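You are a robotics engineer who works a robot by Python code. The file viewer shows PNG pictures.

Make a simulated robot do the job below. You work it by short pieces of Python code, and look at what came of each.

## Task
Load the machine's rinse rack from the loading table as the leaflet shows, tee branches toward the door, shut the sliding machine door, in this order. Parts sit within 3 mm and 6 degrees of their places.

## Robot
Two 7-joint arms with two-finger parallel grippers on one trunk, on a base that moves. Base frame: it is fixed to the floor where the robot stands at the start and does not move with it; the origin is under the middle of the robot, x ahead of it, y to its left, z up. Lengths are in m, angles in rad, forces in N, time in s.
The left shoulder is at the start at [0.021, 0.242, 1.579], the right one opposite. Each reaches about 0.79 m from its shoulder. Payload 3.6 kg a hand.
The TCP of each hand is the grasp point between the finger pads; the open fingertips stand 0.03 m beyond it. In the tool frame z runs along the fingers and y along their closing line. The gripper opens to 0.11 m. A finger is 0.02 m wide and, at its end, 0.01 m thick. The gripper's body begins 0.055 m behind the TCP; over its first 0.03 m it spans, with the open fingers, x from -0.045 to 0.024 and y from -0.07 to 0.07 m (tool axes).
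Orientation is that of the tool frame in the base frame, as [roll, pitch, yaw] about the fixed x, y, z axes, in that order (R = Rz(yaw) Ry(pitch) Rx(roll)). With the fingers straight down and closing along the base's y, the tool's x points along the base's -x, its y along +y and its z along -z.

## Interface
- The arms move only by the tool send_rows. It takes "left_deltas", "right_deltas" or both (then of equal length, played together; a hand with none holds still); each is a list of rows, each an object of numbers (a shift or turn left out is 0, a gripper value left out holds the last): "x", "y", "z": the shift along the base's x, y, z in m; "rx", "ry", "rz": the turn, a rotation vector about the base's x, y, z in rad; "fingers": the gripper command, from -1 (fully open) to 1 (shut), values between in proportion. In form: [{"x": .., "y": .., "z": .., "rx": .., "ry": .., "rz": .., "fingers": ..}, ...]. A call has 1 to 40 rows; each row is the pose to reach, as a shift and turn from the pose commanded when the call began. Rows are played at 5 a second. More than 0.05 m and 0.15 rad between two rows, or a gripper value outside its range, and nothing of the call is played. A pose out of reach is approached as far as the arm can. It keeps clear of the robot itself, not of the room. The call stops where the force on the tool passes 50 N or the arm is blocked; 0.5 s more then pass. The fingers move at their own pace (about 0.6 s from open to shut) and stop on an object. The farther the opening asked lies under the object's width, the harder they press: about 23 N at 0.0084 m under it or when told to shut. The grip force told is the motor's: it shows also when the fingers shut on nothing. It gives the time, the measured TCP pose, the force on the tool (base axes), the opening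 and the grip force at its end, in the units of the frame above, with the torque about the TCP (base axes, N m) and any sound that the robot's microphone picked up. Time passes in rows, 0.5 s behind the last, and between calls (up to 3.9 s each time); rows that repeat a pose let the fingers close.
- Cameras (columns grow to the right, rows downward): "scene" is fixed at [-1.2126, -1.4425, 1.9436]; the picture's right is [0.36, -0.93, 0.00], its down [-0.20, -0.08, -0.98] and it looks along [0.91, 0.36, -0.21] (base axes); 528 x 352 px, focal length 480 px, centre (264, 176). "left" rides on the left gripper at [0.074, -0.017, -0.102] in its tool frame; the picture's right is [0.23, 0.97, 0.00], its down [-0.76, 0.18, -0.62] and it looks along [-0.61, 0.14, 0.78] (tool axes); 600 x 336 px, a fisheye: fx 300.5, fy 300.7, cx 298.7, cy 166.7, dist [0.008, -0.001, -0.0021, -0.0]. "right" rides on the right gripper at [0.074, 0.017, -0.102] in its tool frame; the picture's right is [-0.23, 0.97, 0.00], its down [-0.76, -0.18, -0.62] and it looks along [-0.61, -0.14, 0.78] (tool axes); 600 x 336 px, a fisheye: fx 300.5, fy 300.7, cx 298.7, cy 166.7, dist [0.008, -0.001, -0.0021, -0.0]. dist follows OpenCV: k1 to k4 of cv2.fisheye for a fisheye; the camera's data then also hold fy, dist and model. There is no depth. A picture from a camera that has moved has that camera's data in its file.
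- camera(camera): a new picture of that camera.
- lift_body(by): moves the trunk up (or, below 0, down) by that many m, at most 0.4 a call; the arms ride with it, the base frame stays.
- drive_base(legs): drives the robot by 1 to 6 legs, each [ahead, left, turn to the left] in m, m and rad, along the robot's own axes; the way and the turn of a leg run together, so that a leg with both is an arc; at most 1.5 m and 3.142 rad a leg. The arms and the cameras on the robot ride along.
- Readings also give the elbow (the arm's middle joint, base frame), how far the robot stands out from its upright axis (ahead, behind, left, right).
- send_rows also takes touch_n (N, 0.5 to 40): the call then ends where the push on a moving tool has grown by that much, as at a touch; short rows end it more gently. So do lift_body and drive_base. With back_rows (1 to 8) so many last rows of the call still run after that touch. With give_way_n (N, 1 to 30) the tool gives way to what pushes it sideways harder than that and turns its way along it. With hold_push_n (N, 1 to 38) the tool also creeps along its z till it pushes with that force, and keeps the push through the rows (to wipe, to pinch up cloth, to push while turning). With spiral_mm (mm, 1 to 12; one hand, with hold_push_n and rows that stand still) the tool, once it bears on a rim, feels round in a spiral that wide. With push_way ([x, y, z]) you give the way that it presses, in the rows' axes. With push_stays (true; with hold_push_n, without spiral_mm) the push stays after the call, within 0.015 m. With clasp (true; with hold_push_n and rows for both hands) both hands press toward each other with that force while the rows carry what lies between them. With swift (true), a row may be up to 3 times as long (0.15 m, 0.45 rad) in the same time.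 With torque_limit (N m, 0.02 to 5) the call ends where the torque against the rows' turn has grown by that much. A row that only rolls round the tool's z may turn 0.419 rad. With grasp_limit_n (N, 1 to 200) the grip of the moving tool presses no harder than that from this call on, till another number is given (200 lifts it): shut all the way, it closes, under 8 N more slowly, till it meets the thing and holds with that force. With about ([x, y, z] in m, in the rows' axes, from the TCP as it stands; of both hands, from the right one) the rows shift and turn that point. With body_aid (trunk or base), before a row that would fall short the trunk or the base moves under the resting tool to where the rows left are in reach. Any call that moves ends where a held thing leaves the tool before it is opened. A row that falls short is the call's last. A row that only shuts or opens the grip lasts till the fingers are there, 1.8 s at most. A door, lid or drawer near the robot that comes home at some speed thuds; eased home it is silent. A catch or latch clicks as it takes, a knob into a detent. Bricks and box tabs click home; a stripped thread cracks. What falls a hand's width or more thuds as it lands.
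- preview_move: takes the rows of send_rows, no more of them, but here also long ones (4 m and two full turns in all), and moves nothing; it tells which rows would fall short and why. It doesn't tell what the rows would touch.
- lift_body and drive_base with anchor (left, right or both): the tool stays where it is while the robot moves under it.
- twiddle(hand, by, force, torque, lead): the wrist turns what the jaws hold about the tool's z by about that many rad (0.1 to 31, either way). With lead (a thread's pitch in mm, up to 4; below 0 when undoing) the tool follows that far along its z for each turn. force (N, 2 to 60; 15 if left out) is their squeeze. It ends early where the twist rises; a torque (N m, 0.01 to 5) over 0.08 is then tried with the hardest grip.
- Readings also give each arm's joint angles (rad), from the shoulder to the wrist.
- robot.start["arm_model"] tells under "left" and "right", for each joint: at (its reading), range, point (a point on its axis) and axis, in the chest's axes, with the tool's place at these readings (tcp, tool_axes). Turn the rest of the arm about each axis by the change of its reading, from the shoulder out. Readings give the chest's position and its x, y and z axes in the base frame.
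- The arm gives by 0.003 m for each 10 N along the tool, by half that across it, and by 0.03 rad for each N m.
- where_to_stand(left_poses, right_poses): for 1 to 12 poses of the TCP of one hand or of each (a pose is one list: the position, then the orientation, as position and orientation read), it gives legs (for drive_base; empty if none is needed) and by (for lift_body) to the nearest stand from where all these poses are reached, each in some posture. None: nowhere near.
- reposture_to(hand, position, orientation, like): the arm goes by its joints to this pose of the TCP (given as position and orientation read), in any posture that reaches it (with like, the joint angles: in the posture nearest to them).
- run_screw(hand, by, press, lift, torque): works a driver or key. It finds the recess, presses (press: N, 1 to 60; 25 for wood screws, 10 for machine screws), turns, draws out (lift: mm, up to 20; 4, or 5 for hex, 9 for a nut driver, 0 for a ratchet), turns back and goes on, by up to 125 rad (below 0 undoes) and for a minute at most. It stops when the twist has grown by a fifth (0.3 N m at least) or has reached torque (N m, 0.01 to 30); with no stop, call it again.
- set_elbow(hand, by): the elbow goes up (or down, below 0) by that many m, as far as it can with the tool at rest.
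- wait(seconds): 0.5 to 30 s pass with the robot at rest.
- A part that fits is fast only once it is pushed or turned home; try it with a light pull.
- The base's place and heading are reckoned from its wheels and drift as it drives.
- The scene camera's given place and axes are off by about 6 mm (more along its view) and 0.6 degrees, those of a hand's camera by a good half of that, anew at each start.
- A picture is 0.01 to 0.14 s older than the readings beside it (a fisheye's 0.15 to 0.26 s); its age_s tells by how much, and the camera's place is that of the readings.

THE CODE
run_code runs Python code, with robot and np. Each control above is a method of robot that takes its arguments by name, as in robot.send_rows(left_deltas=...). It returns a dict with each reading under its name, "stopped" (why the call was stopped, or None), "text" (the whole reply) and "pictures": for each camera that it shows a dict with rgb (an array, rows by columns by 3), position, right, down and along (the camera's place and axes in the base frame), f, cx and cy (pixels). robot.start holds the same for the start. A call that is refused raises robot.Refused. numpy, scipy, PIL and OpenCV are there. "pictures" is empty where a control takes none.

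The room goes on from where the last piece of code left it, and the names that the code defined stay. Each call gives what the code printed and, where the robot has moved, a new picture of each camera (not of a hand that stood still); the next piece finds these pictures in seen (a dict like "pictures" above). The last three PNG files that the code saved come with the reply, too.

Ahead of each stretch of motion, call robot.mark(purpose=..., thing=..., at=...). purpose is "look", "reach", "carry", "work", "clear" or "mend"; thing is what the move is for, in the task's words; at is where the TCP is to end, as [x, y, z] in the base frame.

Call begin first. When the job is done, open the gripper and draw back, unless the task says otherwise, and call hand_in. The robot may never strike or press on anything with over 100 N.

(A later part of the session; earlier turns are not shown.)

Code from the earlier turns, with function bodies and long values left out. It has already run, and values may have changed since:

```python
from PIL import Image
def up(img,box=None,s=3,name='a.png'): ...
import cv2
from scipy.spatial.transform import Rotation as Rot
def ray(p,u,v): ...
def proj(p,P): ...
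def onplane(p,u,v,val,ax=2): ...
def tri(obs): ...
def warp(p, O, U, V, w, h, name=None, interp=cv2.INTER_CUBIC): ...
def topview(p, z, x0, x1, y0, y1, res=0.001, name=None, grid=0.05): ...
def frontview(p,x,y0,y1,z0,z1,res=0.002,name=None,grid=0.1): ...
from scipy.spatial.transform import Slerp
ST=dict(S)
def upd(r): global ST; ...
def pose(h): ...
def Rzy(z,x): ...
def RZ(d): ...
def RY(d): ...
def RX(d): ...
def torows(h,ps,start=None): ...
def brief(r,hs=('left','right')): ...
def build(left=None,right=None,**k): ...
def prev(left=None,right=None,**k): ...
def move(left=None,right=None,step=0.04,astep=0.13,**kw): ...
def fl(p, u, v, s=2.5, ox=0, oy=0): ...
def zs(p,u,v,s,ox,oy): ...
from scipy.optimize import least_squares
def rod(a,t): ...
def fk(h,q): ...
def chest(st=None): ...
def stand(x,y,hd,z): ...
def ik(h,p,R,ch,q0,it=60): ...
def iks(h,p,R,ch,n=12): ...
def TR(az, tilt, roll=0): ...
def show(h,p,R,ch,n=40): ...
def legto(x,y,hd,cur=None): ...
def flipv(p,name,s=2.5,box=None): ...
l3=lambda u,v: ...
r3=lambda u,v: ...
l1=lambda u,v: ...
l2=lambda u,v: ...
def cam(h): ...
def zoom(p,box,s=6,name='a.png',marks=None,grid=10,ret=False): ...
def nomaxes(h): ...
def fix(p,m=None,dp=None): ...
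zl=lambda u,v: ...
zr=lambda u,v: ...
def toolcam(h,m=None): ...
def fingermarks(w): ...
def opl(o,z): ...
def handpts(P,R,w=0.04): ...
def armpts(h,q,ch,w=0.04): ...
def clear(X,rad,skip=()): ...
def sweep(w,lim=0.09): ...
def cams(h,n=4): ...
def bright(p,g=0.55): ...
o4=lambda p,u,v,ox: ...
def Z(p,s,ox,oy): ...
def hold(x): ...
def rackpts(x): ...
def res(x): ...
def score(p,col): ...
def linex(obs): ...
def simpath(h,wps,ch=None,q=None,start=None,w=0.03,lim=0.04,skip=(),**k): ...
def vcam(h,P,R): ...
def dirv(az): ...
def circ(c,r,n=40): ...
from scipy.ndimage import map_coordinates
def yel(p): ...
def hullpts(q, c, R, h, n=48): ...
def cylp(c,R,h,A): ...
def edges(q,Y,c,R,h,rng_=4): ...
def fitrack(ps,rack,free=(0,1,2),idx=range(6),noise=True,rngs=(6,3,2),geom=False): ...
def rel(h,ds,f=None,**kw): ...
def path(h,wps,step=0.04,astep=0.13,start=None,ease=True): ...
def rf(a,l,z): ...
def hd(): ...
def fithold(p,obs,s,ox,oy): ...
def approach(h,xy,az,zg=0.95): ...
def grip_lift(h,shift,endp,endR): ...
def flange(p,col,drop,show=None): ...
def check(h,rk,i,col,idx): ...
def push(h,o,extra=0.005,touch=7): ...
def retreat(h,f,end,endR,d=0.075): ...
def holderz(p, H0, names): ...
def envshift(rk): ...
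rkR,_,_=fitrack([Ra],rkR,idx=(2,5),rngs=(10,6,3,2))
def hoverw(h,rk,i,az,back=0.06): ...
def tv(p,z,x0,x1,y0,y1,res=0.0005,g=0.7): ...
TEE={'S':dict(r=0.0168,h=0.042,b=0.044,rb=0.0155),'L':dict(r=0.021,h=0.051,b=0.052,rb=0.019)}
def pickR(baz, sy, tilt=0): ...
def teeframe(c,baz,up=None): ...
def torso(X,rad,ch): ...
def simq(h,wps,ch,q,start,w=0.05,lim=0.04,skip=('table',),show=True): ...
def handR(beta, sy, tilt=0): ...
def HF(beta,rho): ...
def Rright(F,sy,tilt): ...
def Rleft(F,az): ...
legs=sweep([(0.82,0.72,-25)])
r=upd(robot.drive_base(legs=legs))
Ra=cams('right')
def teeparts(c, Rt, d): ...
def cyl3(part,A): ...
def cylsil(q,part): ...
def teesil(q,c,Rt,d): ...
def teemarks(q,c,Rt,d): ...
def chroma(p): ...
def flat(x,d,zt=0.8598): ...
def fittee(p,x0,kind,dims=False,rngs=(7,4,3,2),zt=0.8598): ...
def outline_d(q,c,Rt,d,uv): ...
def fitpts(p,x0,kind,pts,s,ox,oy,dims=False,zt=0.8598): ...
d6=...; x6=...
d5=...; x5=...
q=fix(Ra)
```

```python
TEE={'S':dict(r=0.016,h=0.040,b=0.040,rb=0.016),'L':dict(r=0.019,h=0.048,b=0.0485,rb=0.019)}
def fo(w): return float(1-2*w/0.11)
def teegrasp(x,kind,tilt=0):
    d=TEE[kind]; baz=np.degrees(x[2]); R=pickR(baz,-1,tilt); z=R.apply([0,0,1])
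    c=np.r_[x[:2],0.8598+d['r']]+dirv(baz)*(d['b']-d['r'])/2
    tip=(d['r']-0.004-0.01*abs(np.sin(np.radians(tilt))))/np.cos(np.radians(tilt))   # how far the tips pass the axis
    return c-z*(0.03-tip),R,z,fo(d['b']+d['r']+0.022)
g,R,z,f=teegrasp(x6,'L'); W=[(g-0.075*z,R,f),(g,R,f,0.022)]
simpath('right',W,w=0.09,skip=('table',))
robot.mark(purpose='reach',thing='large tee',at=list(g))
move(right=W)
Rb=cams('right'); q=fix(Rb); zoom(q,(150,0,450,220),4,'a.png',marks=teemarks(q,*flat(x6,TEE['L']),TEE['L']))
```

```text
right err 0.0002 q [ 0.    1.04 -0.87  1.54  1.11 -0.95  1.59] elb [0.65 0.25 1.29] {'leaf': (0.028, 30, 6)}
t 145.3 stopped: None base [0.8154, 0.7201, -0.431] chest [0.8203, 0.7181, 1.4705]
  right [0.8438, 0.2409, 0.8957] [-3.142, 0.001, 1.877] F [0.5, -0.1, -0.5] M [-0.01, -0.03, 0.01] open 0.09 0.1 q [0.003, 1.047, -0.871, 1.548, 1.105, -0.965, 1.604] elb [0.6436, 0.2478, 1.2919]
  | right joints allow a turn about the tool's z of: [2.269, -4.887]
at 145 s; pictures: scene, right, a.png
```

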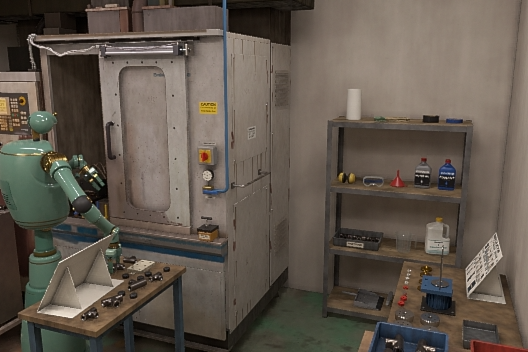

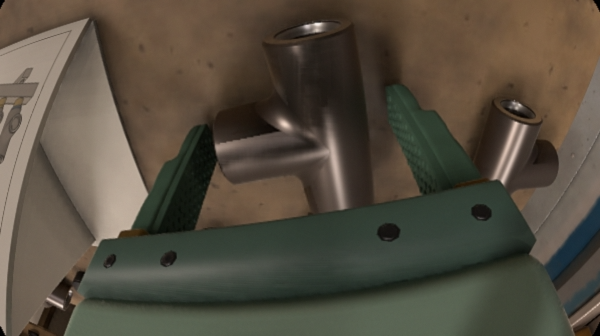

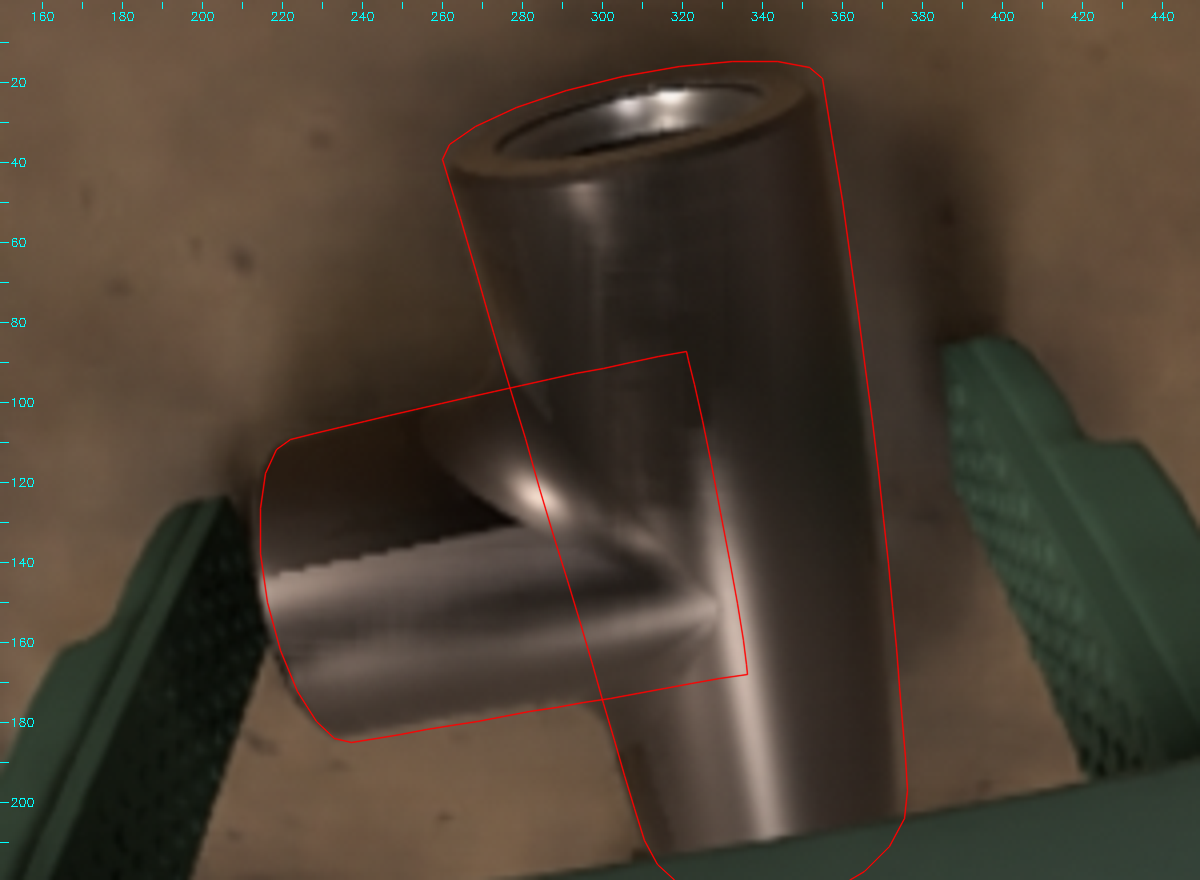

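```python
TH={}
def teegrip(x,kind,shift=(0,0,0)):
    P,R=pose('right'); d=TEE[kind]
    move(right=[(P+shift,R),(None,None,1.0),(None,None,1.0),(None,None,1.0)])
    P,R=pose('right'); c=R.inv().apply(np.r_[x[:2],0.8598+d['r']]-P); c[1]=(d['b']-d['r'])/2
    b=R.apply([0,-1,0]); b[2]=0; b/=np.linalg.norm(b); a=np.cross(b,[0,0,1.]); Rt=Rot.from_matrix(np.array([b,np.cross(a,b),a]).T)
    TH['right']=(c,R.inv()*Rt); print('tee in hand',c)
    return abs(ST['right_opening']-(d['b']+d['r']))<0.005
def toolfor(h,c,Rt):
    o,Ro=TH[h]; R=Rt*Ro.inv(); return np.array(c)-R.apply(o),R
def teeof(h):
    P,R=pose(h); return P+R.apply(TH[h][0]),R*TH[h][1]
def hosetup(ah=0.40,lf=0.0,dz=-0.35,db=0,rho=30):
    F=HF(hd()+db,rho); return rf(ah,lf,ST['chest position'][2]+dz),F,F*RZ(180)
ok=teegrip(x6,'L',(0,0,-0.001))
Hc,F,Rt=hosetup(); pH,RH=toolfor('right',Hc,Rt); P,R=pose('right'); a=F.apply([0,0,1])
W=[(P+[0,0,0.02],R,None,0.01),(P+[0.015,0.01,0.10],R),(pH,RH)]
print(pH,RH.apply([0,0,1]),pose('left')[0]-Hc,a)
simq('right',W,chest(),ST['right_joint angles'],None,w=0.07); r=prev(right=W)
if ok and 'fall short' not in r['text']:
    robot.mark(purpose='carry',thing='large tee',at=list(pH))
    move(right=W)
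    Rc=cams('right');Lc=cams('left'); c,Rt_=teeof('right')
    q=fix(Rc); zoom(q,(150,0,450,220),3,'r.png',marks=teemarks(q,c,Rt_,TEE['L']))
    q=fix(Lc); zoom(q,(150,0,450,220),3,'l.png',marks=teemarks(q,c,Rt_,TEE['L']))
```

```text
t 146.3 stopped: None base [0.8154, 0.7201, -0.431] chest [0.8202, 0.7183, 1.4705]
  right [0.8426, 0.2417, 0.8955] [-3.142, 0.0, 1.877] F [0.2, 0.3, 1.0] M [0.22, -0.01, -0.02] open 0.0686 23.0 q [0.0, 1.045, -0.871, 1.548, 1.101, -0.963, 1.606] elb [0.6434, 0.2486, 1.2912]
  | right joints allow a turn about the tool's z of: [2.269, -4.887]
tee in hand [-0.0007  0.0148  0.0167]
[1.1595 0.5463 1.1294] [ 0.3622  0.7867 -0.5   ] [0.023  0.0744 0.1279] [0.2089 0.4543 0.866 ]
right n 20 err 0.0001 q [ 0.43  0.51 -0.78  1.71  1.83 -1.16  2.41] elb [0.81 0.32 1.22] jm 3 0.58 q6max -0.93 {'leaf': (0.026, 30, 1)}
every row is in reach
t 150.7 stopped: None base [0.8154, 0.7201, -0.431] chest [0.821, 0.7182, 1.4706]
  right [1.1599, 0.5478, 1.1281] [-3.141, -1.039, 1.138] F [0.2, -0.2, -4.7] M [-0.03, 0.08, 0.02] open 0.0686 22.6 q [0.452, 0.469, -0.806, 1.695, 1.787, -1.161, 2.436] elb [0.814, 0.3176, 1.2181]
  | right joints allow a turn about the tool's z of: [0.524, -5.411]
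at 151 s; pictures: scene, right, r.png, l.png
```

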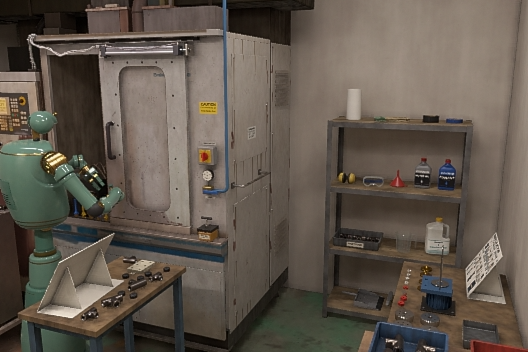

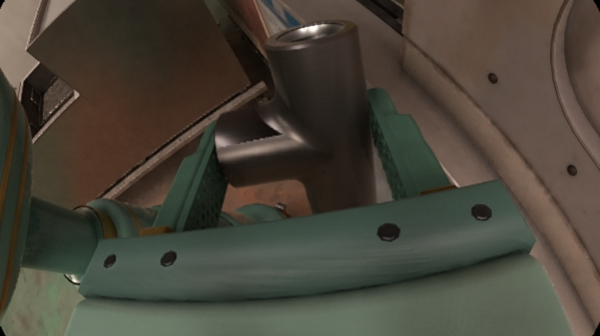

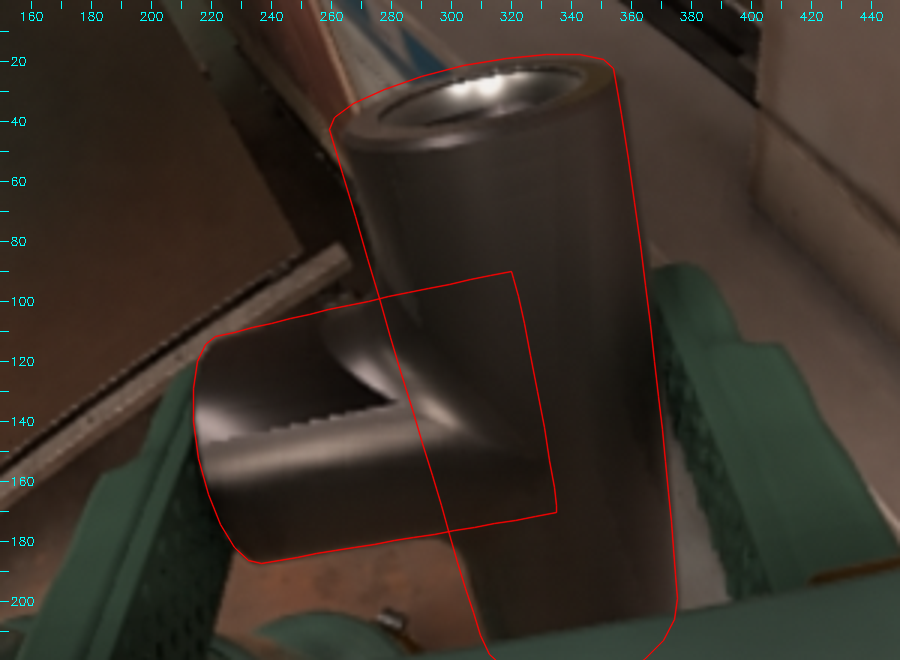

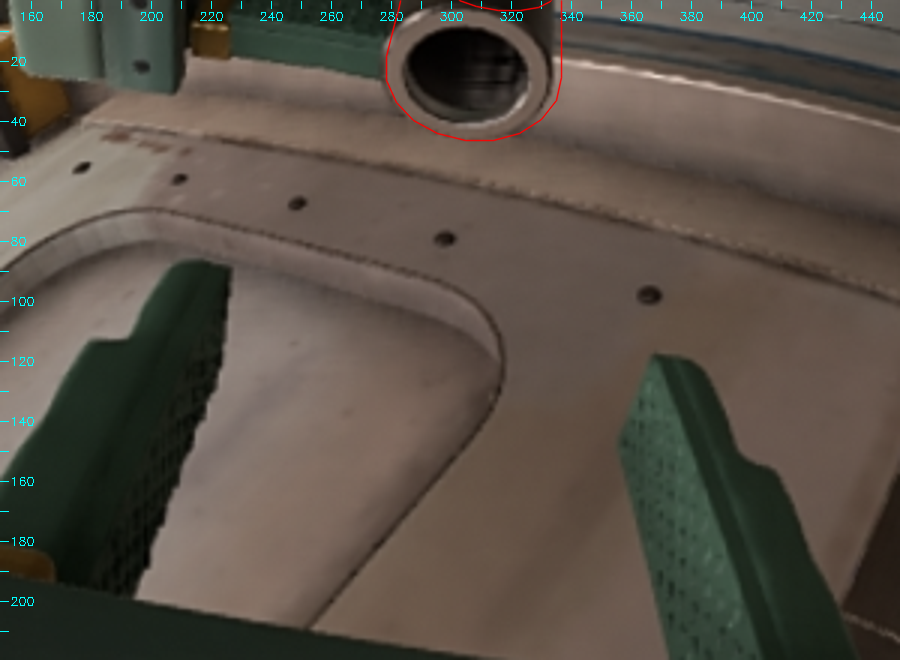

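```python
TEE['L'].update(r=0.0185,rb=0.0185,b=0.050)
def leftgrasp(c,Rt,kind,az):
    F=Rt*RZ(180); R=F*TR(az,25); return c+F.apply(np.r_[0,0,{'L':0.047,'S':0.045}[kind]]-0.005*dirv(az)),R,F.apply([0,0,1])
c,Rt_=teeof('right'); g,R,a=leftgrasp(c,Rt_,'L',0)
W=[(g+0.04*a,R,fo(0.056),0.025)]; r=prev(left=W+[(g,R)])
robot.mark(purpose='reach',thing='large tee',at=list(g))
move(left=W)
Rc=cams('right');Lc=cams('left'); c,Rt_=teeof('right')
def topcirc(c,Rt,d,r=None): return c+Rt.apply(circ([0,0,d['h']],r or d['r']))
q=fix(Lc); zoom(q,(200,0,420,170),5,'l.png',marks=teemarks(q,c,Rt_,TEE['L'])+[topcirc(c,Rt_,TEE['L'],0.0138)])
```

```text
every row is in reach
t 152.0 stopped: None base [0.8154, 0.7201, -0.431] chest [0.8208, 0.7181, 1.4706]
  left [1.1916, 0.5967, 1.194] [-2.568, 0.371, 2.937] F [0.7, 0.0, 0.3] M [-0.02, 0.02, 0.02] open 0.056 0.1 q [0.604, 0.539, -0.939, 2.166, 1.103, -1.597, 1.778] elb [1.1538, 0.9833, 1.2465]
  | left joints allow a turn about the tool's z of: [6.109, -1.571]
at 152 s; pictures: scene, left, l.png
```

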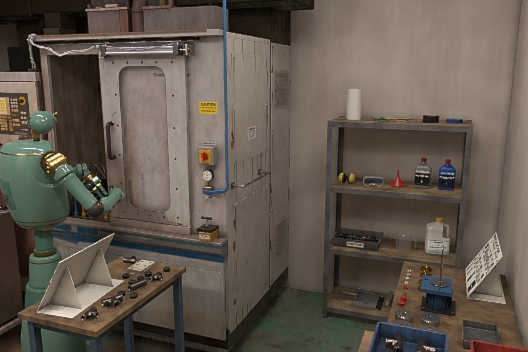

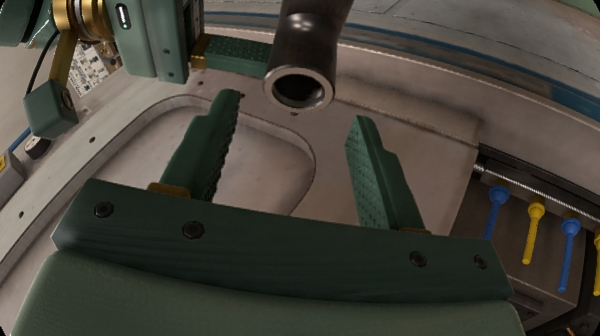

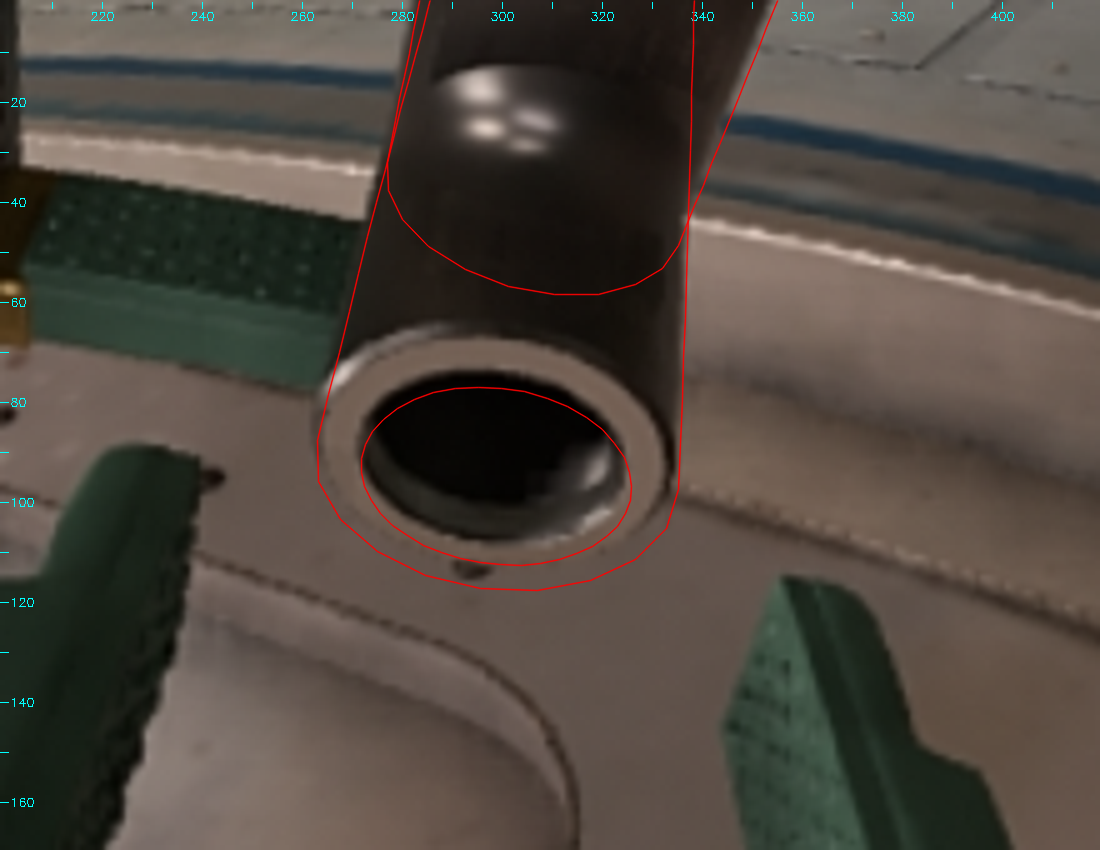

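```python
g,R,a=leftgrasp(c,Rt_,'L',0)
move(left=[(g-0.0015*a,R,fo(0.056),0.015)])
Rd=cams('right');Ld=cams('left'); c,Rt_=teeof('right')
q=fix(Ld); A1=zoom(q,(200,0,420,230),3,marks=teemarks(q,c,Rt_,TEE['L'])+[topcirc(c,Rt_,TEE['L'],0.0135)],ret=True)
q=fix(Rd); A2=zoom(q,(200,0,420,230),3,marks=teemarks(q,c,Rt_,TEE['L'])+[topcirc(c,Rt_,TEE['L'],0.0135)],ret=True)
Image.fromarray(np.hstack([A1,A2])).save('a.png')
```

```text
t 153.2 stopped: None base [0.8154, 0.7201, -0.431] chest [0.8206, 0.7159, 1.4707]
  left [1.185, 0.5773, 1.1583] [-2.573, 0.375, 2.945] F [0.0, 0.0, -0.9] M [0.01, 0.02, 0.02] open 0.056 0.0 q [0.552, 0.468, -0.986, 2.068, 0.963, -1.518, 1.735] elb [1.1368, 0.9706, 1.2253]
  | left joints allow a turn about the tool's z of: [6.109, -1.745]
at 153 s; pictures: scene, left, a.png
```

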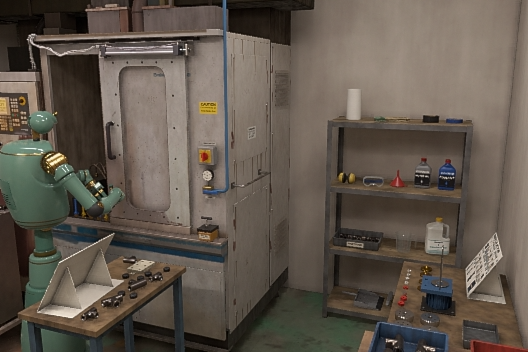

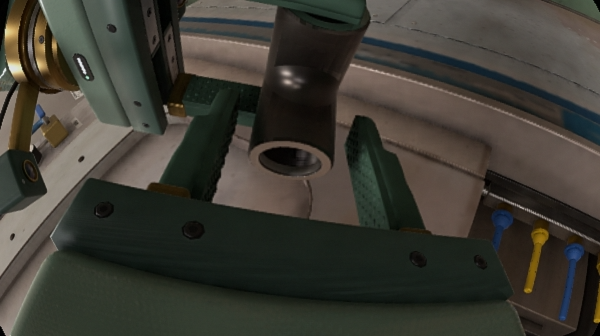

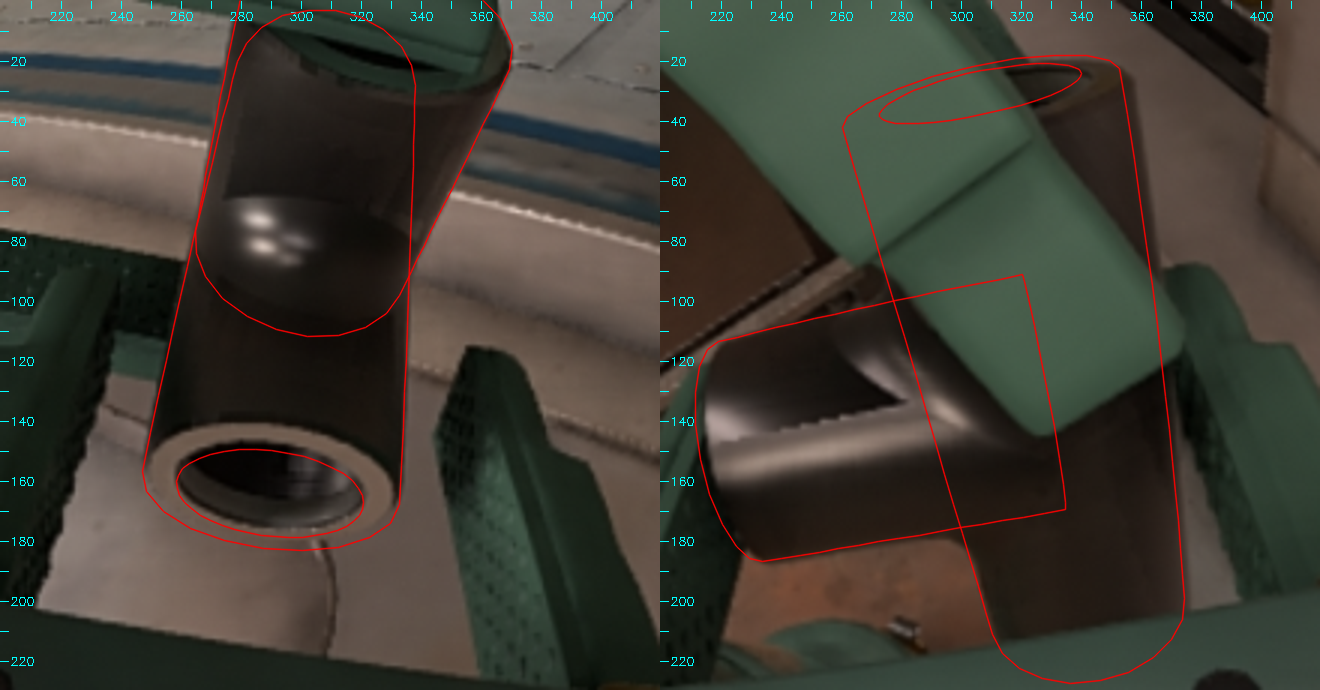

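```python
TEE['L'].update(h=0.047)
def takeover(kind):
    move(left=[(None,None,1.0)])
    c,Rt=teeof('right'); P,R=pose('left'); o=R.inv().apply(c-P); print('lateral',o[1]); o[1]=-0.0003
    TH['left']=(o,R.inv()*Rt); print(TH['left'][0],np.degrees(TH['left'][1].as_rotvec()))
    return abs(ST['left_opening']-2*TEE[kind]['r'])<0.004
ok=takeover('L')
if ok:
    P,R=pose('right'); z=R.apply([0,0,1]); f=fo(0.09)
    robot.mark(purpose='clear',thing='large tee',at=list(P-0.075*z))
    move(right=[(P,R,f),(P,R,f),(P-0.075*z,R,f,0.03)])
    Le=cams('left');Re=cams('right'); c,Rt_=teeof('left'); print(ST['left_ft_force'],ST['left_moment'])
    q=fix(Le); A1=zoom(q,(200,0,420,230),3,marks=teemarks(q,c,Rt_,TEE['L'])+[topcirc(c,Rt_,TEE['L'],0.0135)],ret=True)
    q=fix(Re); A2=zoom(q,(200,0,420,230),3,marks=teemarks(q,c,Rt_,TEE['L'])+[topcirc(c,Rt_,TEE['L'],0.0135)],ret=True)
    Image.fromarray(np.hstack([A1,A2])).save('a.png')
```

```text
t 154.3 stopped: None base [0.8154, 0.7201, -0.431] chest [0.8206, 0.716, 1.4707]
  left [1.1852, 0.5775, 1.1584] [-2.572, 0.374, 2.941] F [-1.3, 0.0, 0.7] M [-0.08, 0.03, -0.03] open 0.037 23.3 q [0.552, 0.469, -0.986, 2.068, 0.967, -1.515, 1.731] elb [1.1368, 0.9706, 1.2253]
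  | left joints allow a turn about the tool's z of: [6.109, -1.745]
lateral -0.000453344453427467
[ 0.0145 -0.0003  0.0437] [175.4745  -0.0808 -39.2213]
t 156.2 stopped: None base [0.8154, 0.7201, -0.431] chest [0.8206, 0.716, 1.4711]
  right [1.1335, 0.4872, 1.166] [-3.133, -1.048, 1.133] F [-0.1, -0.7, -0.3] M [0.01, 0.01, -0.02] open 0.0895 0.0 q [0.445, 0.648, -0.716, 1.801, 1.97, -1.236, 2.436] elb [0.7822, 0.2794, 1.2435]
  | right joints allow a turn about the tool's z of: [1.396, -5.76]
[0.6, 1.0, -0.5] [0.11, -0.06, -0.02]
at 156 s; pictures: scene, right, left, a.png
```

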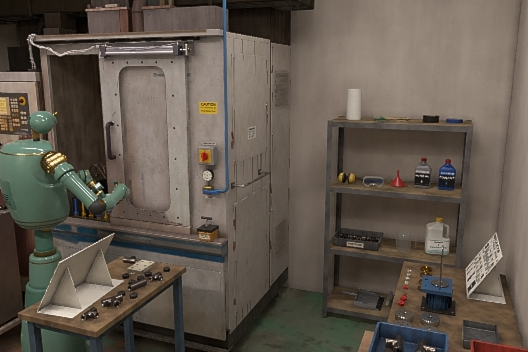

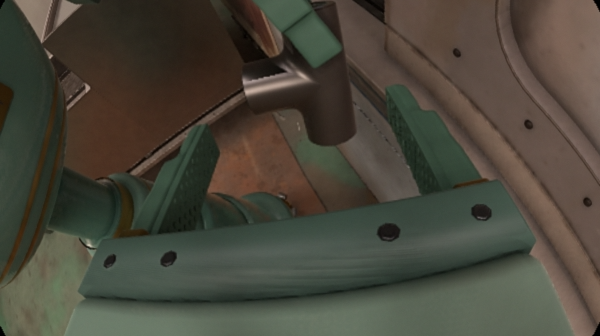

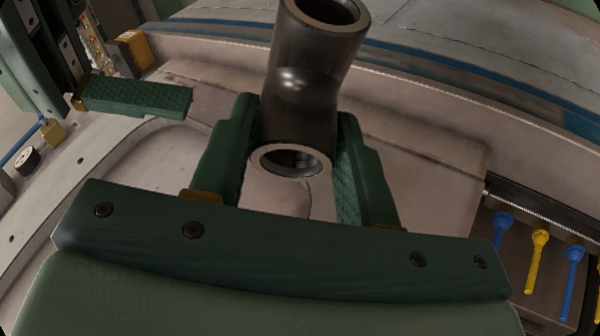

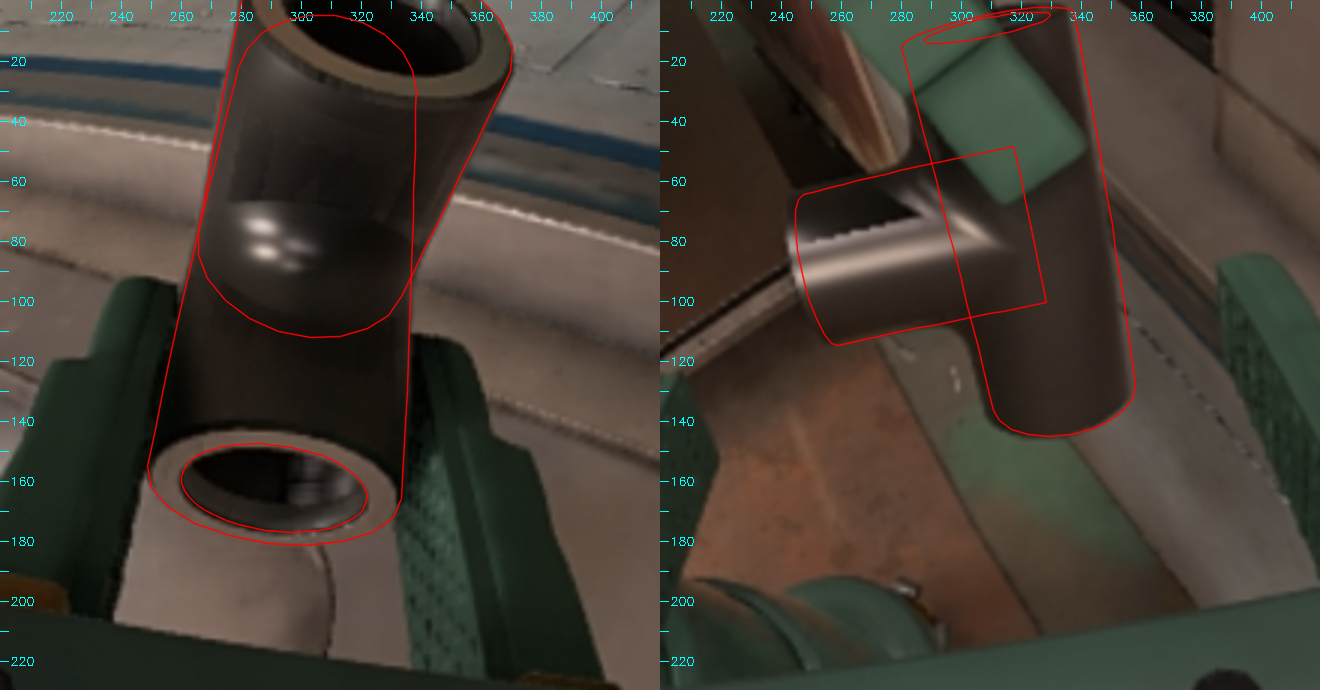

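```python
COL='byybyb'; LTOP={'b':0.1112,'y':0.0938}
def colY(p,col):
    a=p.get('f32',p['rgb']).astype(np.float32)
    return ((a[...,0]+a[...,1])/2-a[...,2])/(a.mean(-1)+6) if col=='y' else (a[...,2]-a[...,0])/(a.mean(-1)+6)+0.2
def fitlances(ps,rack,idx=range(6),free=(0,1,2),rngs=(12,6,3,2),ln=0.06):
    rack=np.array(rack,float); Ys=[{c:colY(p,c) for c in 'by'} for p in ps]; qs=[fix(p) for p in ps]; r0=rack.copy()
    top=lambda r,i: rackpts(r)[i]+[0,0,LTOP[COL[i]]]
    for rg in rngs:
        E=[]; s=np.arange(-rg-1.5,rg+1.51,0.25)
        for k,q in enumerate(qs):
            for i in idx:
                c=top(rack,i); part=(c,np.eye(3),0.0058,ln); A=cylsil(q,part); uv=proj(q,cyl3(part,A))
                t=np.roll(uv,-1,0)-np.roll(uv,1,0); n=np.c_[t[:,1],-t[:,0]]; n/=np.linalg.norm(n,axis=1,keepdims=True)+1e-9; n*=np.sign(((uv-uv.mean(0))*n).sum(1))[:,None]
                for a,u,nn in zip(A,uv,n):
                    xy=u+s[:,None]*nn
                    if a[1]>0.95 or xy.min()<0 or xy[:,0].max()>599 or xy[:,1].max()>335: continue
                    v=map_coordinates(Ys[k][COL[i]],[xy[:,1],xy[:,0]],order=1); g=v[:-8]-v[8:]; j=np.argmax(g)
                    if g[j]<0.25 or v[j]<0.55 or j in (0,len(g)-1): continue
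                    w=np.clip(g-0.6*g[j],0,None); w[np.abs(np.arange(len(g))-j)>6]=0
                    E.append((k,i,a,u+(w*s[4:-4]).sum()/w.sum()*nn,nn))
        def un(x):
            r=rack.copy(); r[list(free)]=x[:-1]; return r
        def f(x):
            r=un(x); T_=[top(r,i) for i in range(6)]
            return np.r_[[(proj(qs[k],cyl3((T_[i],np.eye(3),x[-1],ln),a[None]))[0]-u)@nn for k,i,a,u,nn in E],(r[2]-r0[2])/0.02,(x[-1]-0.006)/0.001]
        so=least_squares(f,np.r_[rack[list(free)],0.006],x_scale=0.001,loss='soft_l1',f_scale=0.7); rack=un(so.x)
    print('lances',rack,'r',so.x[-1].round(4),'n',np.bincount([e[1] for e in E],minlength=6),'mad',np.median(np.abs(so.fun)).round(2)); return rack
def lancemarks(rk): return [np.array([s+[0,0,t] for t in np.linspace(0,LTOP[c],6)]) for s,c in zip(rackpts(rk),COL)]+[circ(s+[0,0,LTOP[c]],0.006) for s,c in zip(rackpts(rk),COL)]
rk=fitlances([Lc],rkR,idx=(2,3,4,5)); envshift(rk)
def teetarget(rk,i,kind,up=0.0):
    Rt=RZ(np.degrees(rk[2])+180); return toolfor('left',rackpts(rk)[i]+[0,0,0.005+TEE[kind]['h']+up],Rt)
pT,RT=teetarget(rk,3,'L',0.118)
WL=[([1.30,0.78,1.17],HF(-10,12)*TR(0,25)),(pT+[-0.065,0,0.003],RT)]
g5,R5_,z5,f5=teegrasp(x5,'S'); WR=[([1.06,0.36,1.12],Slerp([0,1],Rot.concatenate([pose('right')[1],R5_]))(0.5),f5),(g5-0.085*z5,R5_,f5)]
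simq('left',WL,chest(),ST['left_joint angles'],None);simq('right',WR+[(g5,R5_)],chest(),ST['right_joint angles'],None,w=0.08); r=prev(WL,WR)
zoom(bright(fix(Lc)),(440,140,600,310),5,'l.png',marks=lancemarks(rk))
```

```text
lances [ 1.4604  0.9056 -0.0059  0.0681  0.9297] r 0.0068 n [ 0  0 18 39 39 16] mad 0.68
left n 12 err 0.0001 q [ 0.59  1.02 -0.79  1.91  1.21 -1.69  1.65] elb [1.16 1.12 1.32] jm 3 0.31 q6max -1.61 {}
right n 27 err 0.2462 q [ 1.11 -0.15  2.33  1.21 -1.06 -0.8   2.95] elb [1.   0.41 1.31] jm 5 0.05 q6max -0.77 {'torso': (-0.043, 4, 8)}
right hand would fall short: row 9, 10, 11, 12, 13, 14, 15, 16, 17, 18, 19, 20, 21, 22, 23, 24 (row 9: joint 3, 5 at its end (1 is at the shoulder); short by 0.005 m and 0.052 rad; another posture of the arm reaches the last pose; with body_aid the robot looks for a place from which the rows are in reach)
at 156 s; pictures: scene, l.png
```

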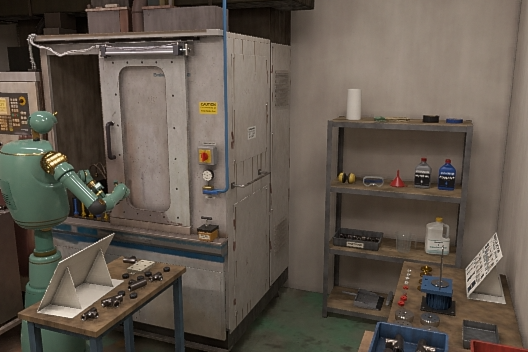

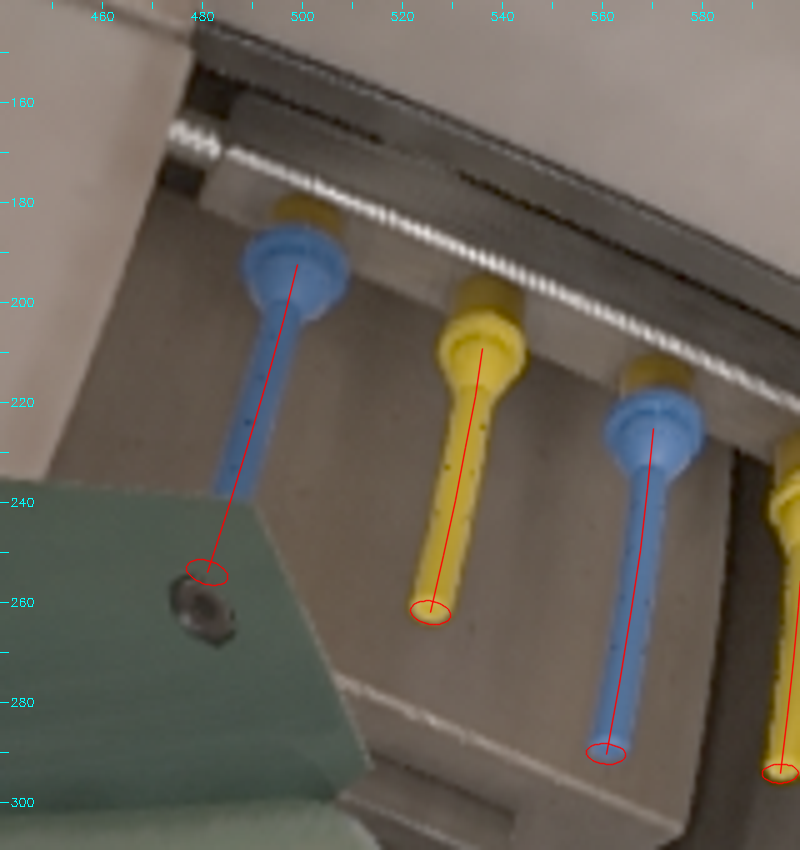

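```python
def rollpath(p0,R0,p1,R1,k=0,n=6,f=None,lift=0.0):
    z0,z1=R0.apply([0,0,1]),R1.apply([0,0,1]); ax=np.cross(z0,z1); an=np.arctan2(np.linalg.norm(ax),z0@z1); ax=ax/(np.linalg.norm(ax)+1e-12)*an
    roll=((Rot.from_rotvec(ax)*R0).inv()*R1).as_rotvec()[2]+2*np.pi*k
    return [(p0+(np.array(p1)-p0)*t+[0,0,lift*np.sin(np.pi*t)],Rot.from_rotvec(ax*t)*R0*Rot.from_rotvec([0,0,roll*t]),f) for t in np.arange(1,n+1)/n],roll
SY={'right':-1}
def teegrasp(x,kind,tilt=0,sy=-1):
    d=TEE[kind]; baz=np.degrees(x[2]); R=pickR(baz,sy,tilt); z=R.apply([0,0,1]); SY['right']=sy
    c=np.r_[x[:2],0.8598+d['r']]+dirv(baz)*(d['b']-d['r'])/2
    tip=(d['r']-0.004-0.01*abs(np.sin(np.radians(tilt))))/np.cos(np.radians(tilt))
    return c-z*(0.03-tip),R,z,fo(d['b']+d['r']+0.022)
def teegrip(x,kind,shift=(0,0,0)):
    P,R=pose('right'); d=TEE[kind]; sy=SY['right']
    move(right=[(P+shift,R),(None,None,1.0),(None,None,1.0),(None,None,1.0)])
    P,R=pose('right'); c=R.inv().apply(np.r_[x[:2],0.8598+d['r']]-P); c[1]=-sy*(d['b']-d['r'])/2
    b=R.apply([0,sy,0]); b[2]=0; b/=np.linalg.norm(b); a=np.cross(b,[0,0,1.]); Rt=Rot.from_matrix(np.array([b,np.cross(a,b),a]).T)
    TH['right']=(c,R.inv()*Rt); print('tee in hand',c)
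    return abs(ST['right_opening']-(d['b']+d['r']))<0.005
g5,R5_,z5,f5=teegrasp(x5,'S',0,1)
WR=[(g5-0.09*z5,R5_,f5)]
q,st,_,_=simq('right',WR+[(g5,R5_)],chest(),ST['right_joint angles'],None,w=0.08)
for k in (0,1,-1):
    W,roll=rollpath(g5+[0,0,0.09],R5_,Hc-0.018*F.apply([0,1,0]),Rright(F,1,0),k); print(k,np.degrees(roll))
    if abs(roll)<4: simq('right',[(g5+[0,0,0.09],R5_)]+W,chest(),q,st,w=0.06); prev(right=WR+W,step=0.1,astep=0.3)
```

```text
right n 15 err 0.0002 q [ 0.33  0.75 -0.85  1.21  1.22 -1.21  1.65] elb [0.75 0.28 1.25] jm 6 0.63 q6max -1.21 {}
0 -147.51911423494295
right n 29 err 0.0003 q [ 0.39  0.41 -0.66  1.66  1.82 -1.31 -0.72] elb [0.82 0.34 1.21] jm 3 0.77 q6max -1.29 {}
right hand would fall short: row 19 (row 19: joint 5, 7 at its end (1 is at the shoulder); short by 0.002 m and 1.658 rad; another posture of the arm reaches the last pose; with body_aid the robot looks for a place from which the rows are in reach)
1 212.48088576505705
right n 36 err 1.0269 q [ 1.91 -0.35 -1.18  0.08  2.68 -2.69 -2.07] elb [1.04 0.51 1.57] jm 0 0.05 q6max -0.3 {'door': (-0.028, 39, 34), 'handle': (-0.009, 30, 35), 'torso': (-0.018, 4, 33)}
right hand would fall short: row 13, 14, 15, 16, 17, 18, 19, 20, 21, 22, 23, 24, 25 (row 13: joint 3, 7 at its end (1 is at the shoulder); short by 0.007 m and 0.052 rad; another posture of the arm reaches the last pose; with body_aid the robot looks for a place from which the rows are in reach)
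-1 -507.51911423494295
at 156 s; pictures: scene
```

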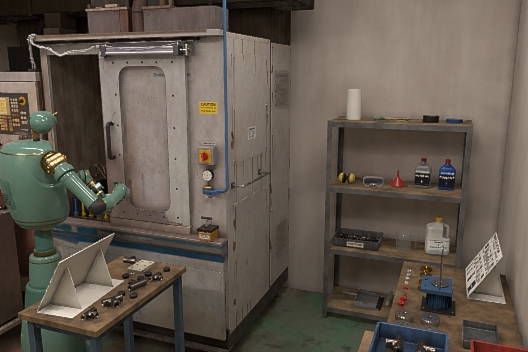

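```python
def torows(h,ps,start=None):
    p,R=start or pose(h); rows=[]; last=np.zeros(3)
    for q,Q,f in ps:
        d=q-p; rv=(Q*R.inv()).as_rotvec(); n=np.linalg.norm(rv)
        if n>1e-6:
            alt=rv*(1-2*np.pi/n)
            if np.linalg.norm(alt-last)<np.linalg.norm(rv-last): rv=alt
        last=rv
        r=dict(zip(['x','y','z','rx','ry','rz'],map(float,list(d)+list(rv))))
        if f is not None: r['fingers']=float(f)
        rows.append(r)
    return rows
r=prev(WL,WR)
if 'fall short' not in r['text']:
    robot.mark(purpose='carry',thing='large tee',at=list(teetarget(rk,3,'L')[0]))
    move(WL,WR)
    La=cams('left');Ra=cams('right'); rk=fitlances([La],rk,idx=(1,2,4,5)); c,Rt_=teeof('left')
    q=fix(La); zoom(bright(q),(40,0,560,230),3,'l.png',marks=lancemarks(rk)+teemarks(q,c,Rt_,TEE['L'])+[topcirc(c,Rt_,TEE['L'],0.0135)])
    q=fix(Ra); zoom(q,(220,0,400,130),5,'r.png',marks=teemarks(q,*flat(x5,TEE['S']),TEE['S']))
```

```text
every row is in reach
t 159.1 stopped: None base [0.8154, 0.7201, -0.431] chest [0.8209, 0.7163, 1.4707]
  left [1.3888, 0.8729, 1.1507] [-3.134, 0.445, 3.136] F [0.0, 0.0, -6.2] M [0.01, -0.01, 0.03] open 0.037 23.1 q [0.572, 1.045, -0.784, 1.888, 1.201, -1.627, 1.606] elb [1.1482, 1.1164, 1.3321]
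  right [0.9826, 0.2323, 0.9836] [3.14, 0.001, 1.712] F [0.5, -0.8, -0.4] M [-0.03, -0.03, 0.01] open 0.0778 0.1 q [0.361, 0.937, -0.855, 1.583, 1.349, -1.449, 1.92] elb [0.7176, 0.2353, 1.2836]
  | left joints allow a turn about the tool's z of: [4.712, -2.443]
  | right joints allow a turn about the tool's z of: [1.047, -4.887]
lances [1.4614 0.9039 0.0064 0.0681 0.9297] r 0.0074 n [ 0 37 35  0 39 39] mad 0.45
at 159 s; pictures: scene, right, left, l.png, r.png
```

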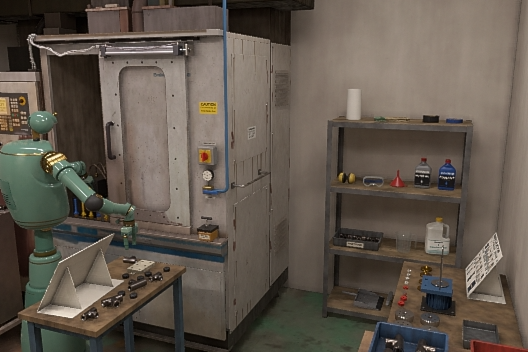

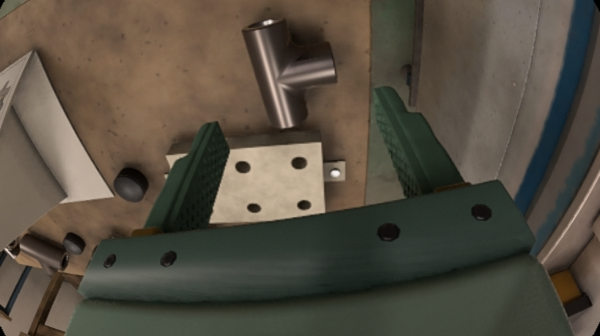

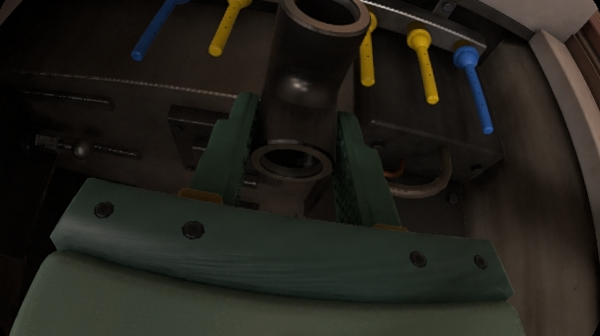

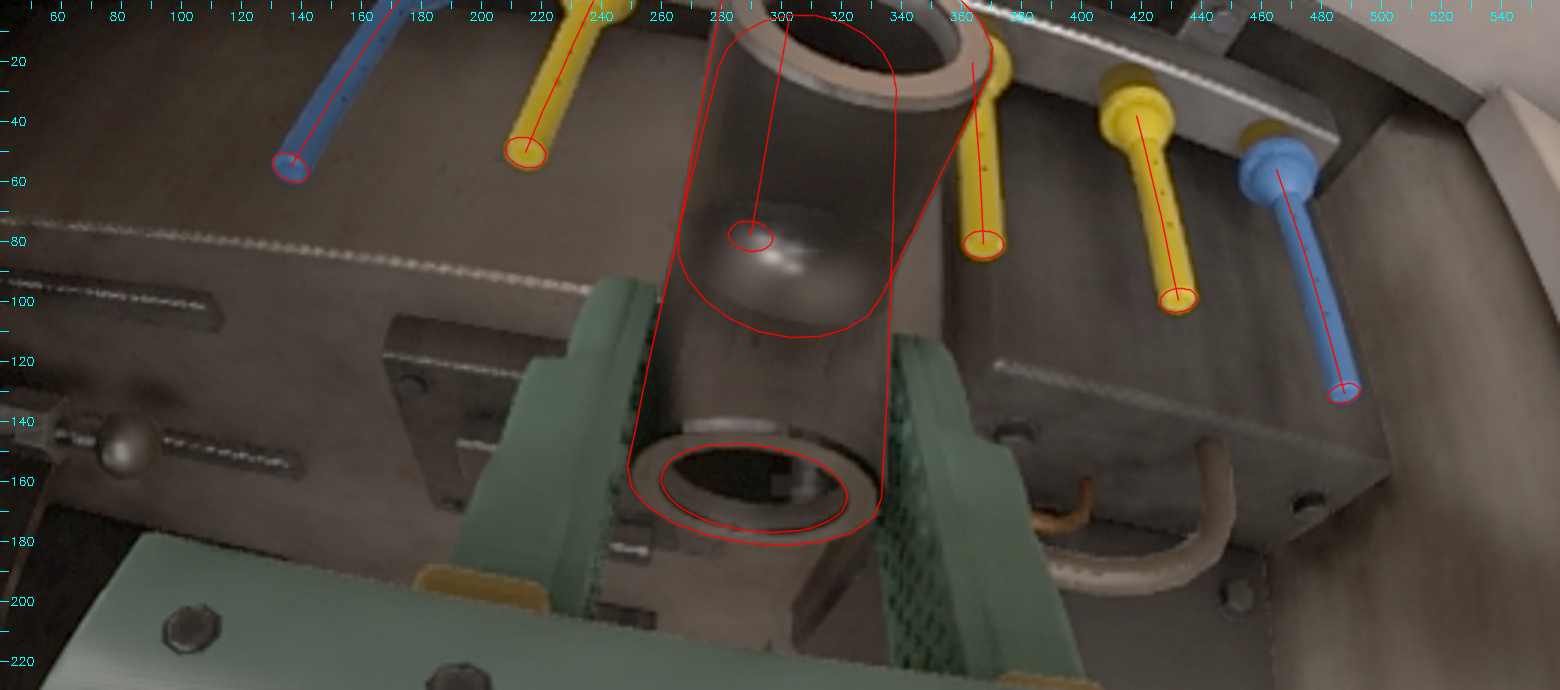

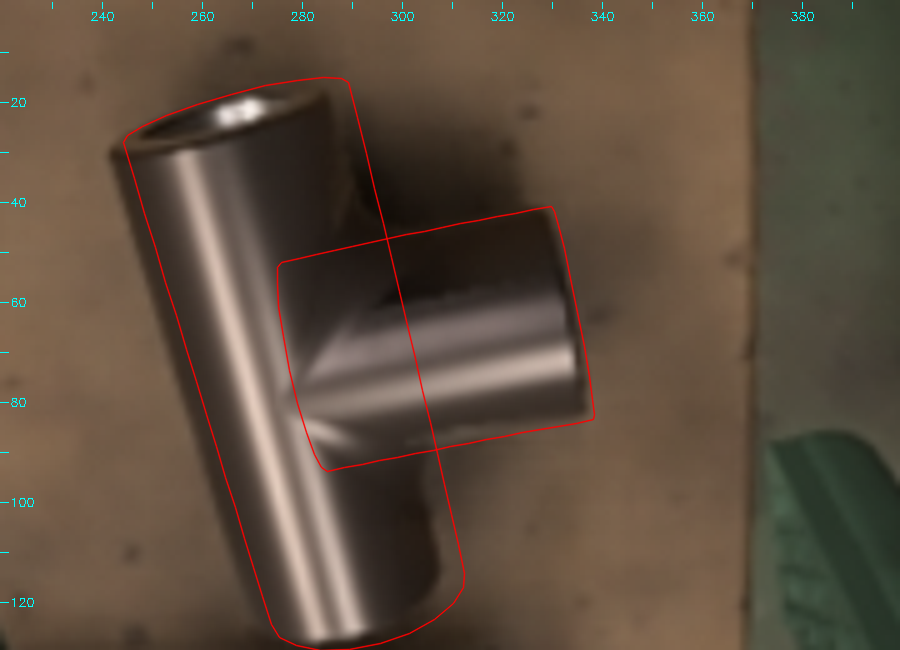

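```python
x5,d5=fitpts(Ra,(x5[0],x5[1],np.degrees(x5[2])),'S',[(108,153),(330,90),(230,106),(160,330),(262,600),(330,645),(425,598),(440,560),(345,180),(420,235),(545,210),(585,412),(567,300),(480,432)],5,220,0,True)
def settee(rk,i,kind,pre=[]):
    top=LTOP[COL[i]]-0.005
    p1,RT=teetarget(rk,i,kind,top+0.012); p2,_=teetarget(rk,i,kind,0.016)
    W=pre+[(p1,RT,None,0.025),(p1-[0,0,0.03],RT,None,0.012),(p2,RT,None,0.02)]
    r=move(left=W)
    if r['stopped']: return False
    P,R=pose('left'); p0,_=teetarget(rk,i,kind,0); o=p0-P; print('left to go',o)
    o[:2]*=0.5
    r=push('left',o,extra=0.005,touch=7); P,R=pose('left'); print('seat error',P-p0); return True
robot.mark(purpose='carry',thing='large tee',at=list(teetarget(rk,3,'L')[0]))
settee(rk,3,'L')
Lb=cams('left'); c,Rt_=teeof('left'); q=fix(Lb); zoom(bright(q),(40,0,560,230),3,'l.png',marks=lancemarks(rk)+teemarks(q,c,Rt_,TEE['L'])+[topcirc(c,Rt_,TEE['L'],0.0135)])
```

```text
S [0.9671 0.2297 8.3806] {'r': 0.0154, 'h': 0.0388, 'b': 0.0418, 'rb': 0.0152} [-0.5 -1.4  0.8 -1.   1.7 -0.7  0.9  0.6  0.4  0.1 -0.1 -0.1  0.   0. ]
t 161.8 stopped: None base [0.8154, 0.7201, -0.431] chest [0.8209, 0.7162, 1.4707]
  left [1.4545, 0.8708, 1.0431] [-3.141, 0.438, -3.136] F [0.5, 0.6, -4.8] M [0.0, 0.0, 0.01] open 0.037 23.0 q [0.6, 0.778, -0.822, 1.332, 0.972, -1.285, 1.265] elb [1.1597, 1.0506, 1.282]
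  | left joints allow a turn about the tool's z of: [4.538, -4.189]
left to go [ 0.0017 -0.0005 -0.0157]
t 164.0 stopped: stopped in row 9 (left hand): the force on the tool changed by as much as was asked; the commanded pose now lies on the row's line, as far along as the tool got base [0.8155, 0.7201, -0.431] chest [0.821, 0.7163, 1.4707]
  left [1.4562, 0.8705, 1.0293] [-3.14, 0.436, -3.137] F [0.7, 0.5, -5.0] M [0.01, 0.01, -0.01] open 0.037 22.9 q [0.595, 0.756, -0.826, 1.285, 0.948, -1.241, 1.239] elb [1.159, 1.0455, 1.2804]
  | left joints allow a turn about the tool's z of: [4.538, -4.189]
  | stopped in row 9 (left hand): the force on the tool changed by as much as was asked; the commanded pose now lies on the row's line, as far along as the tool got
seat error [0.     0.0002 0.0019]
at 164 s; pictures: scene, left, l.png
```

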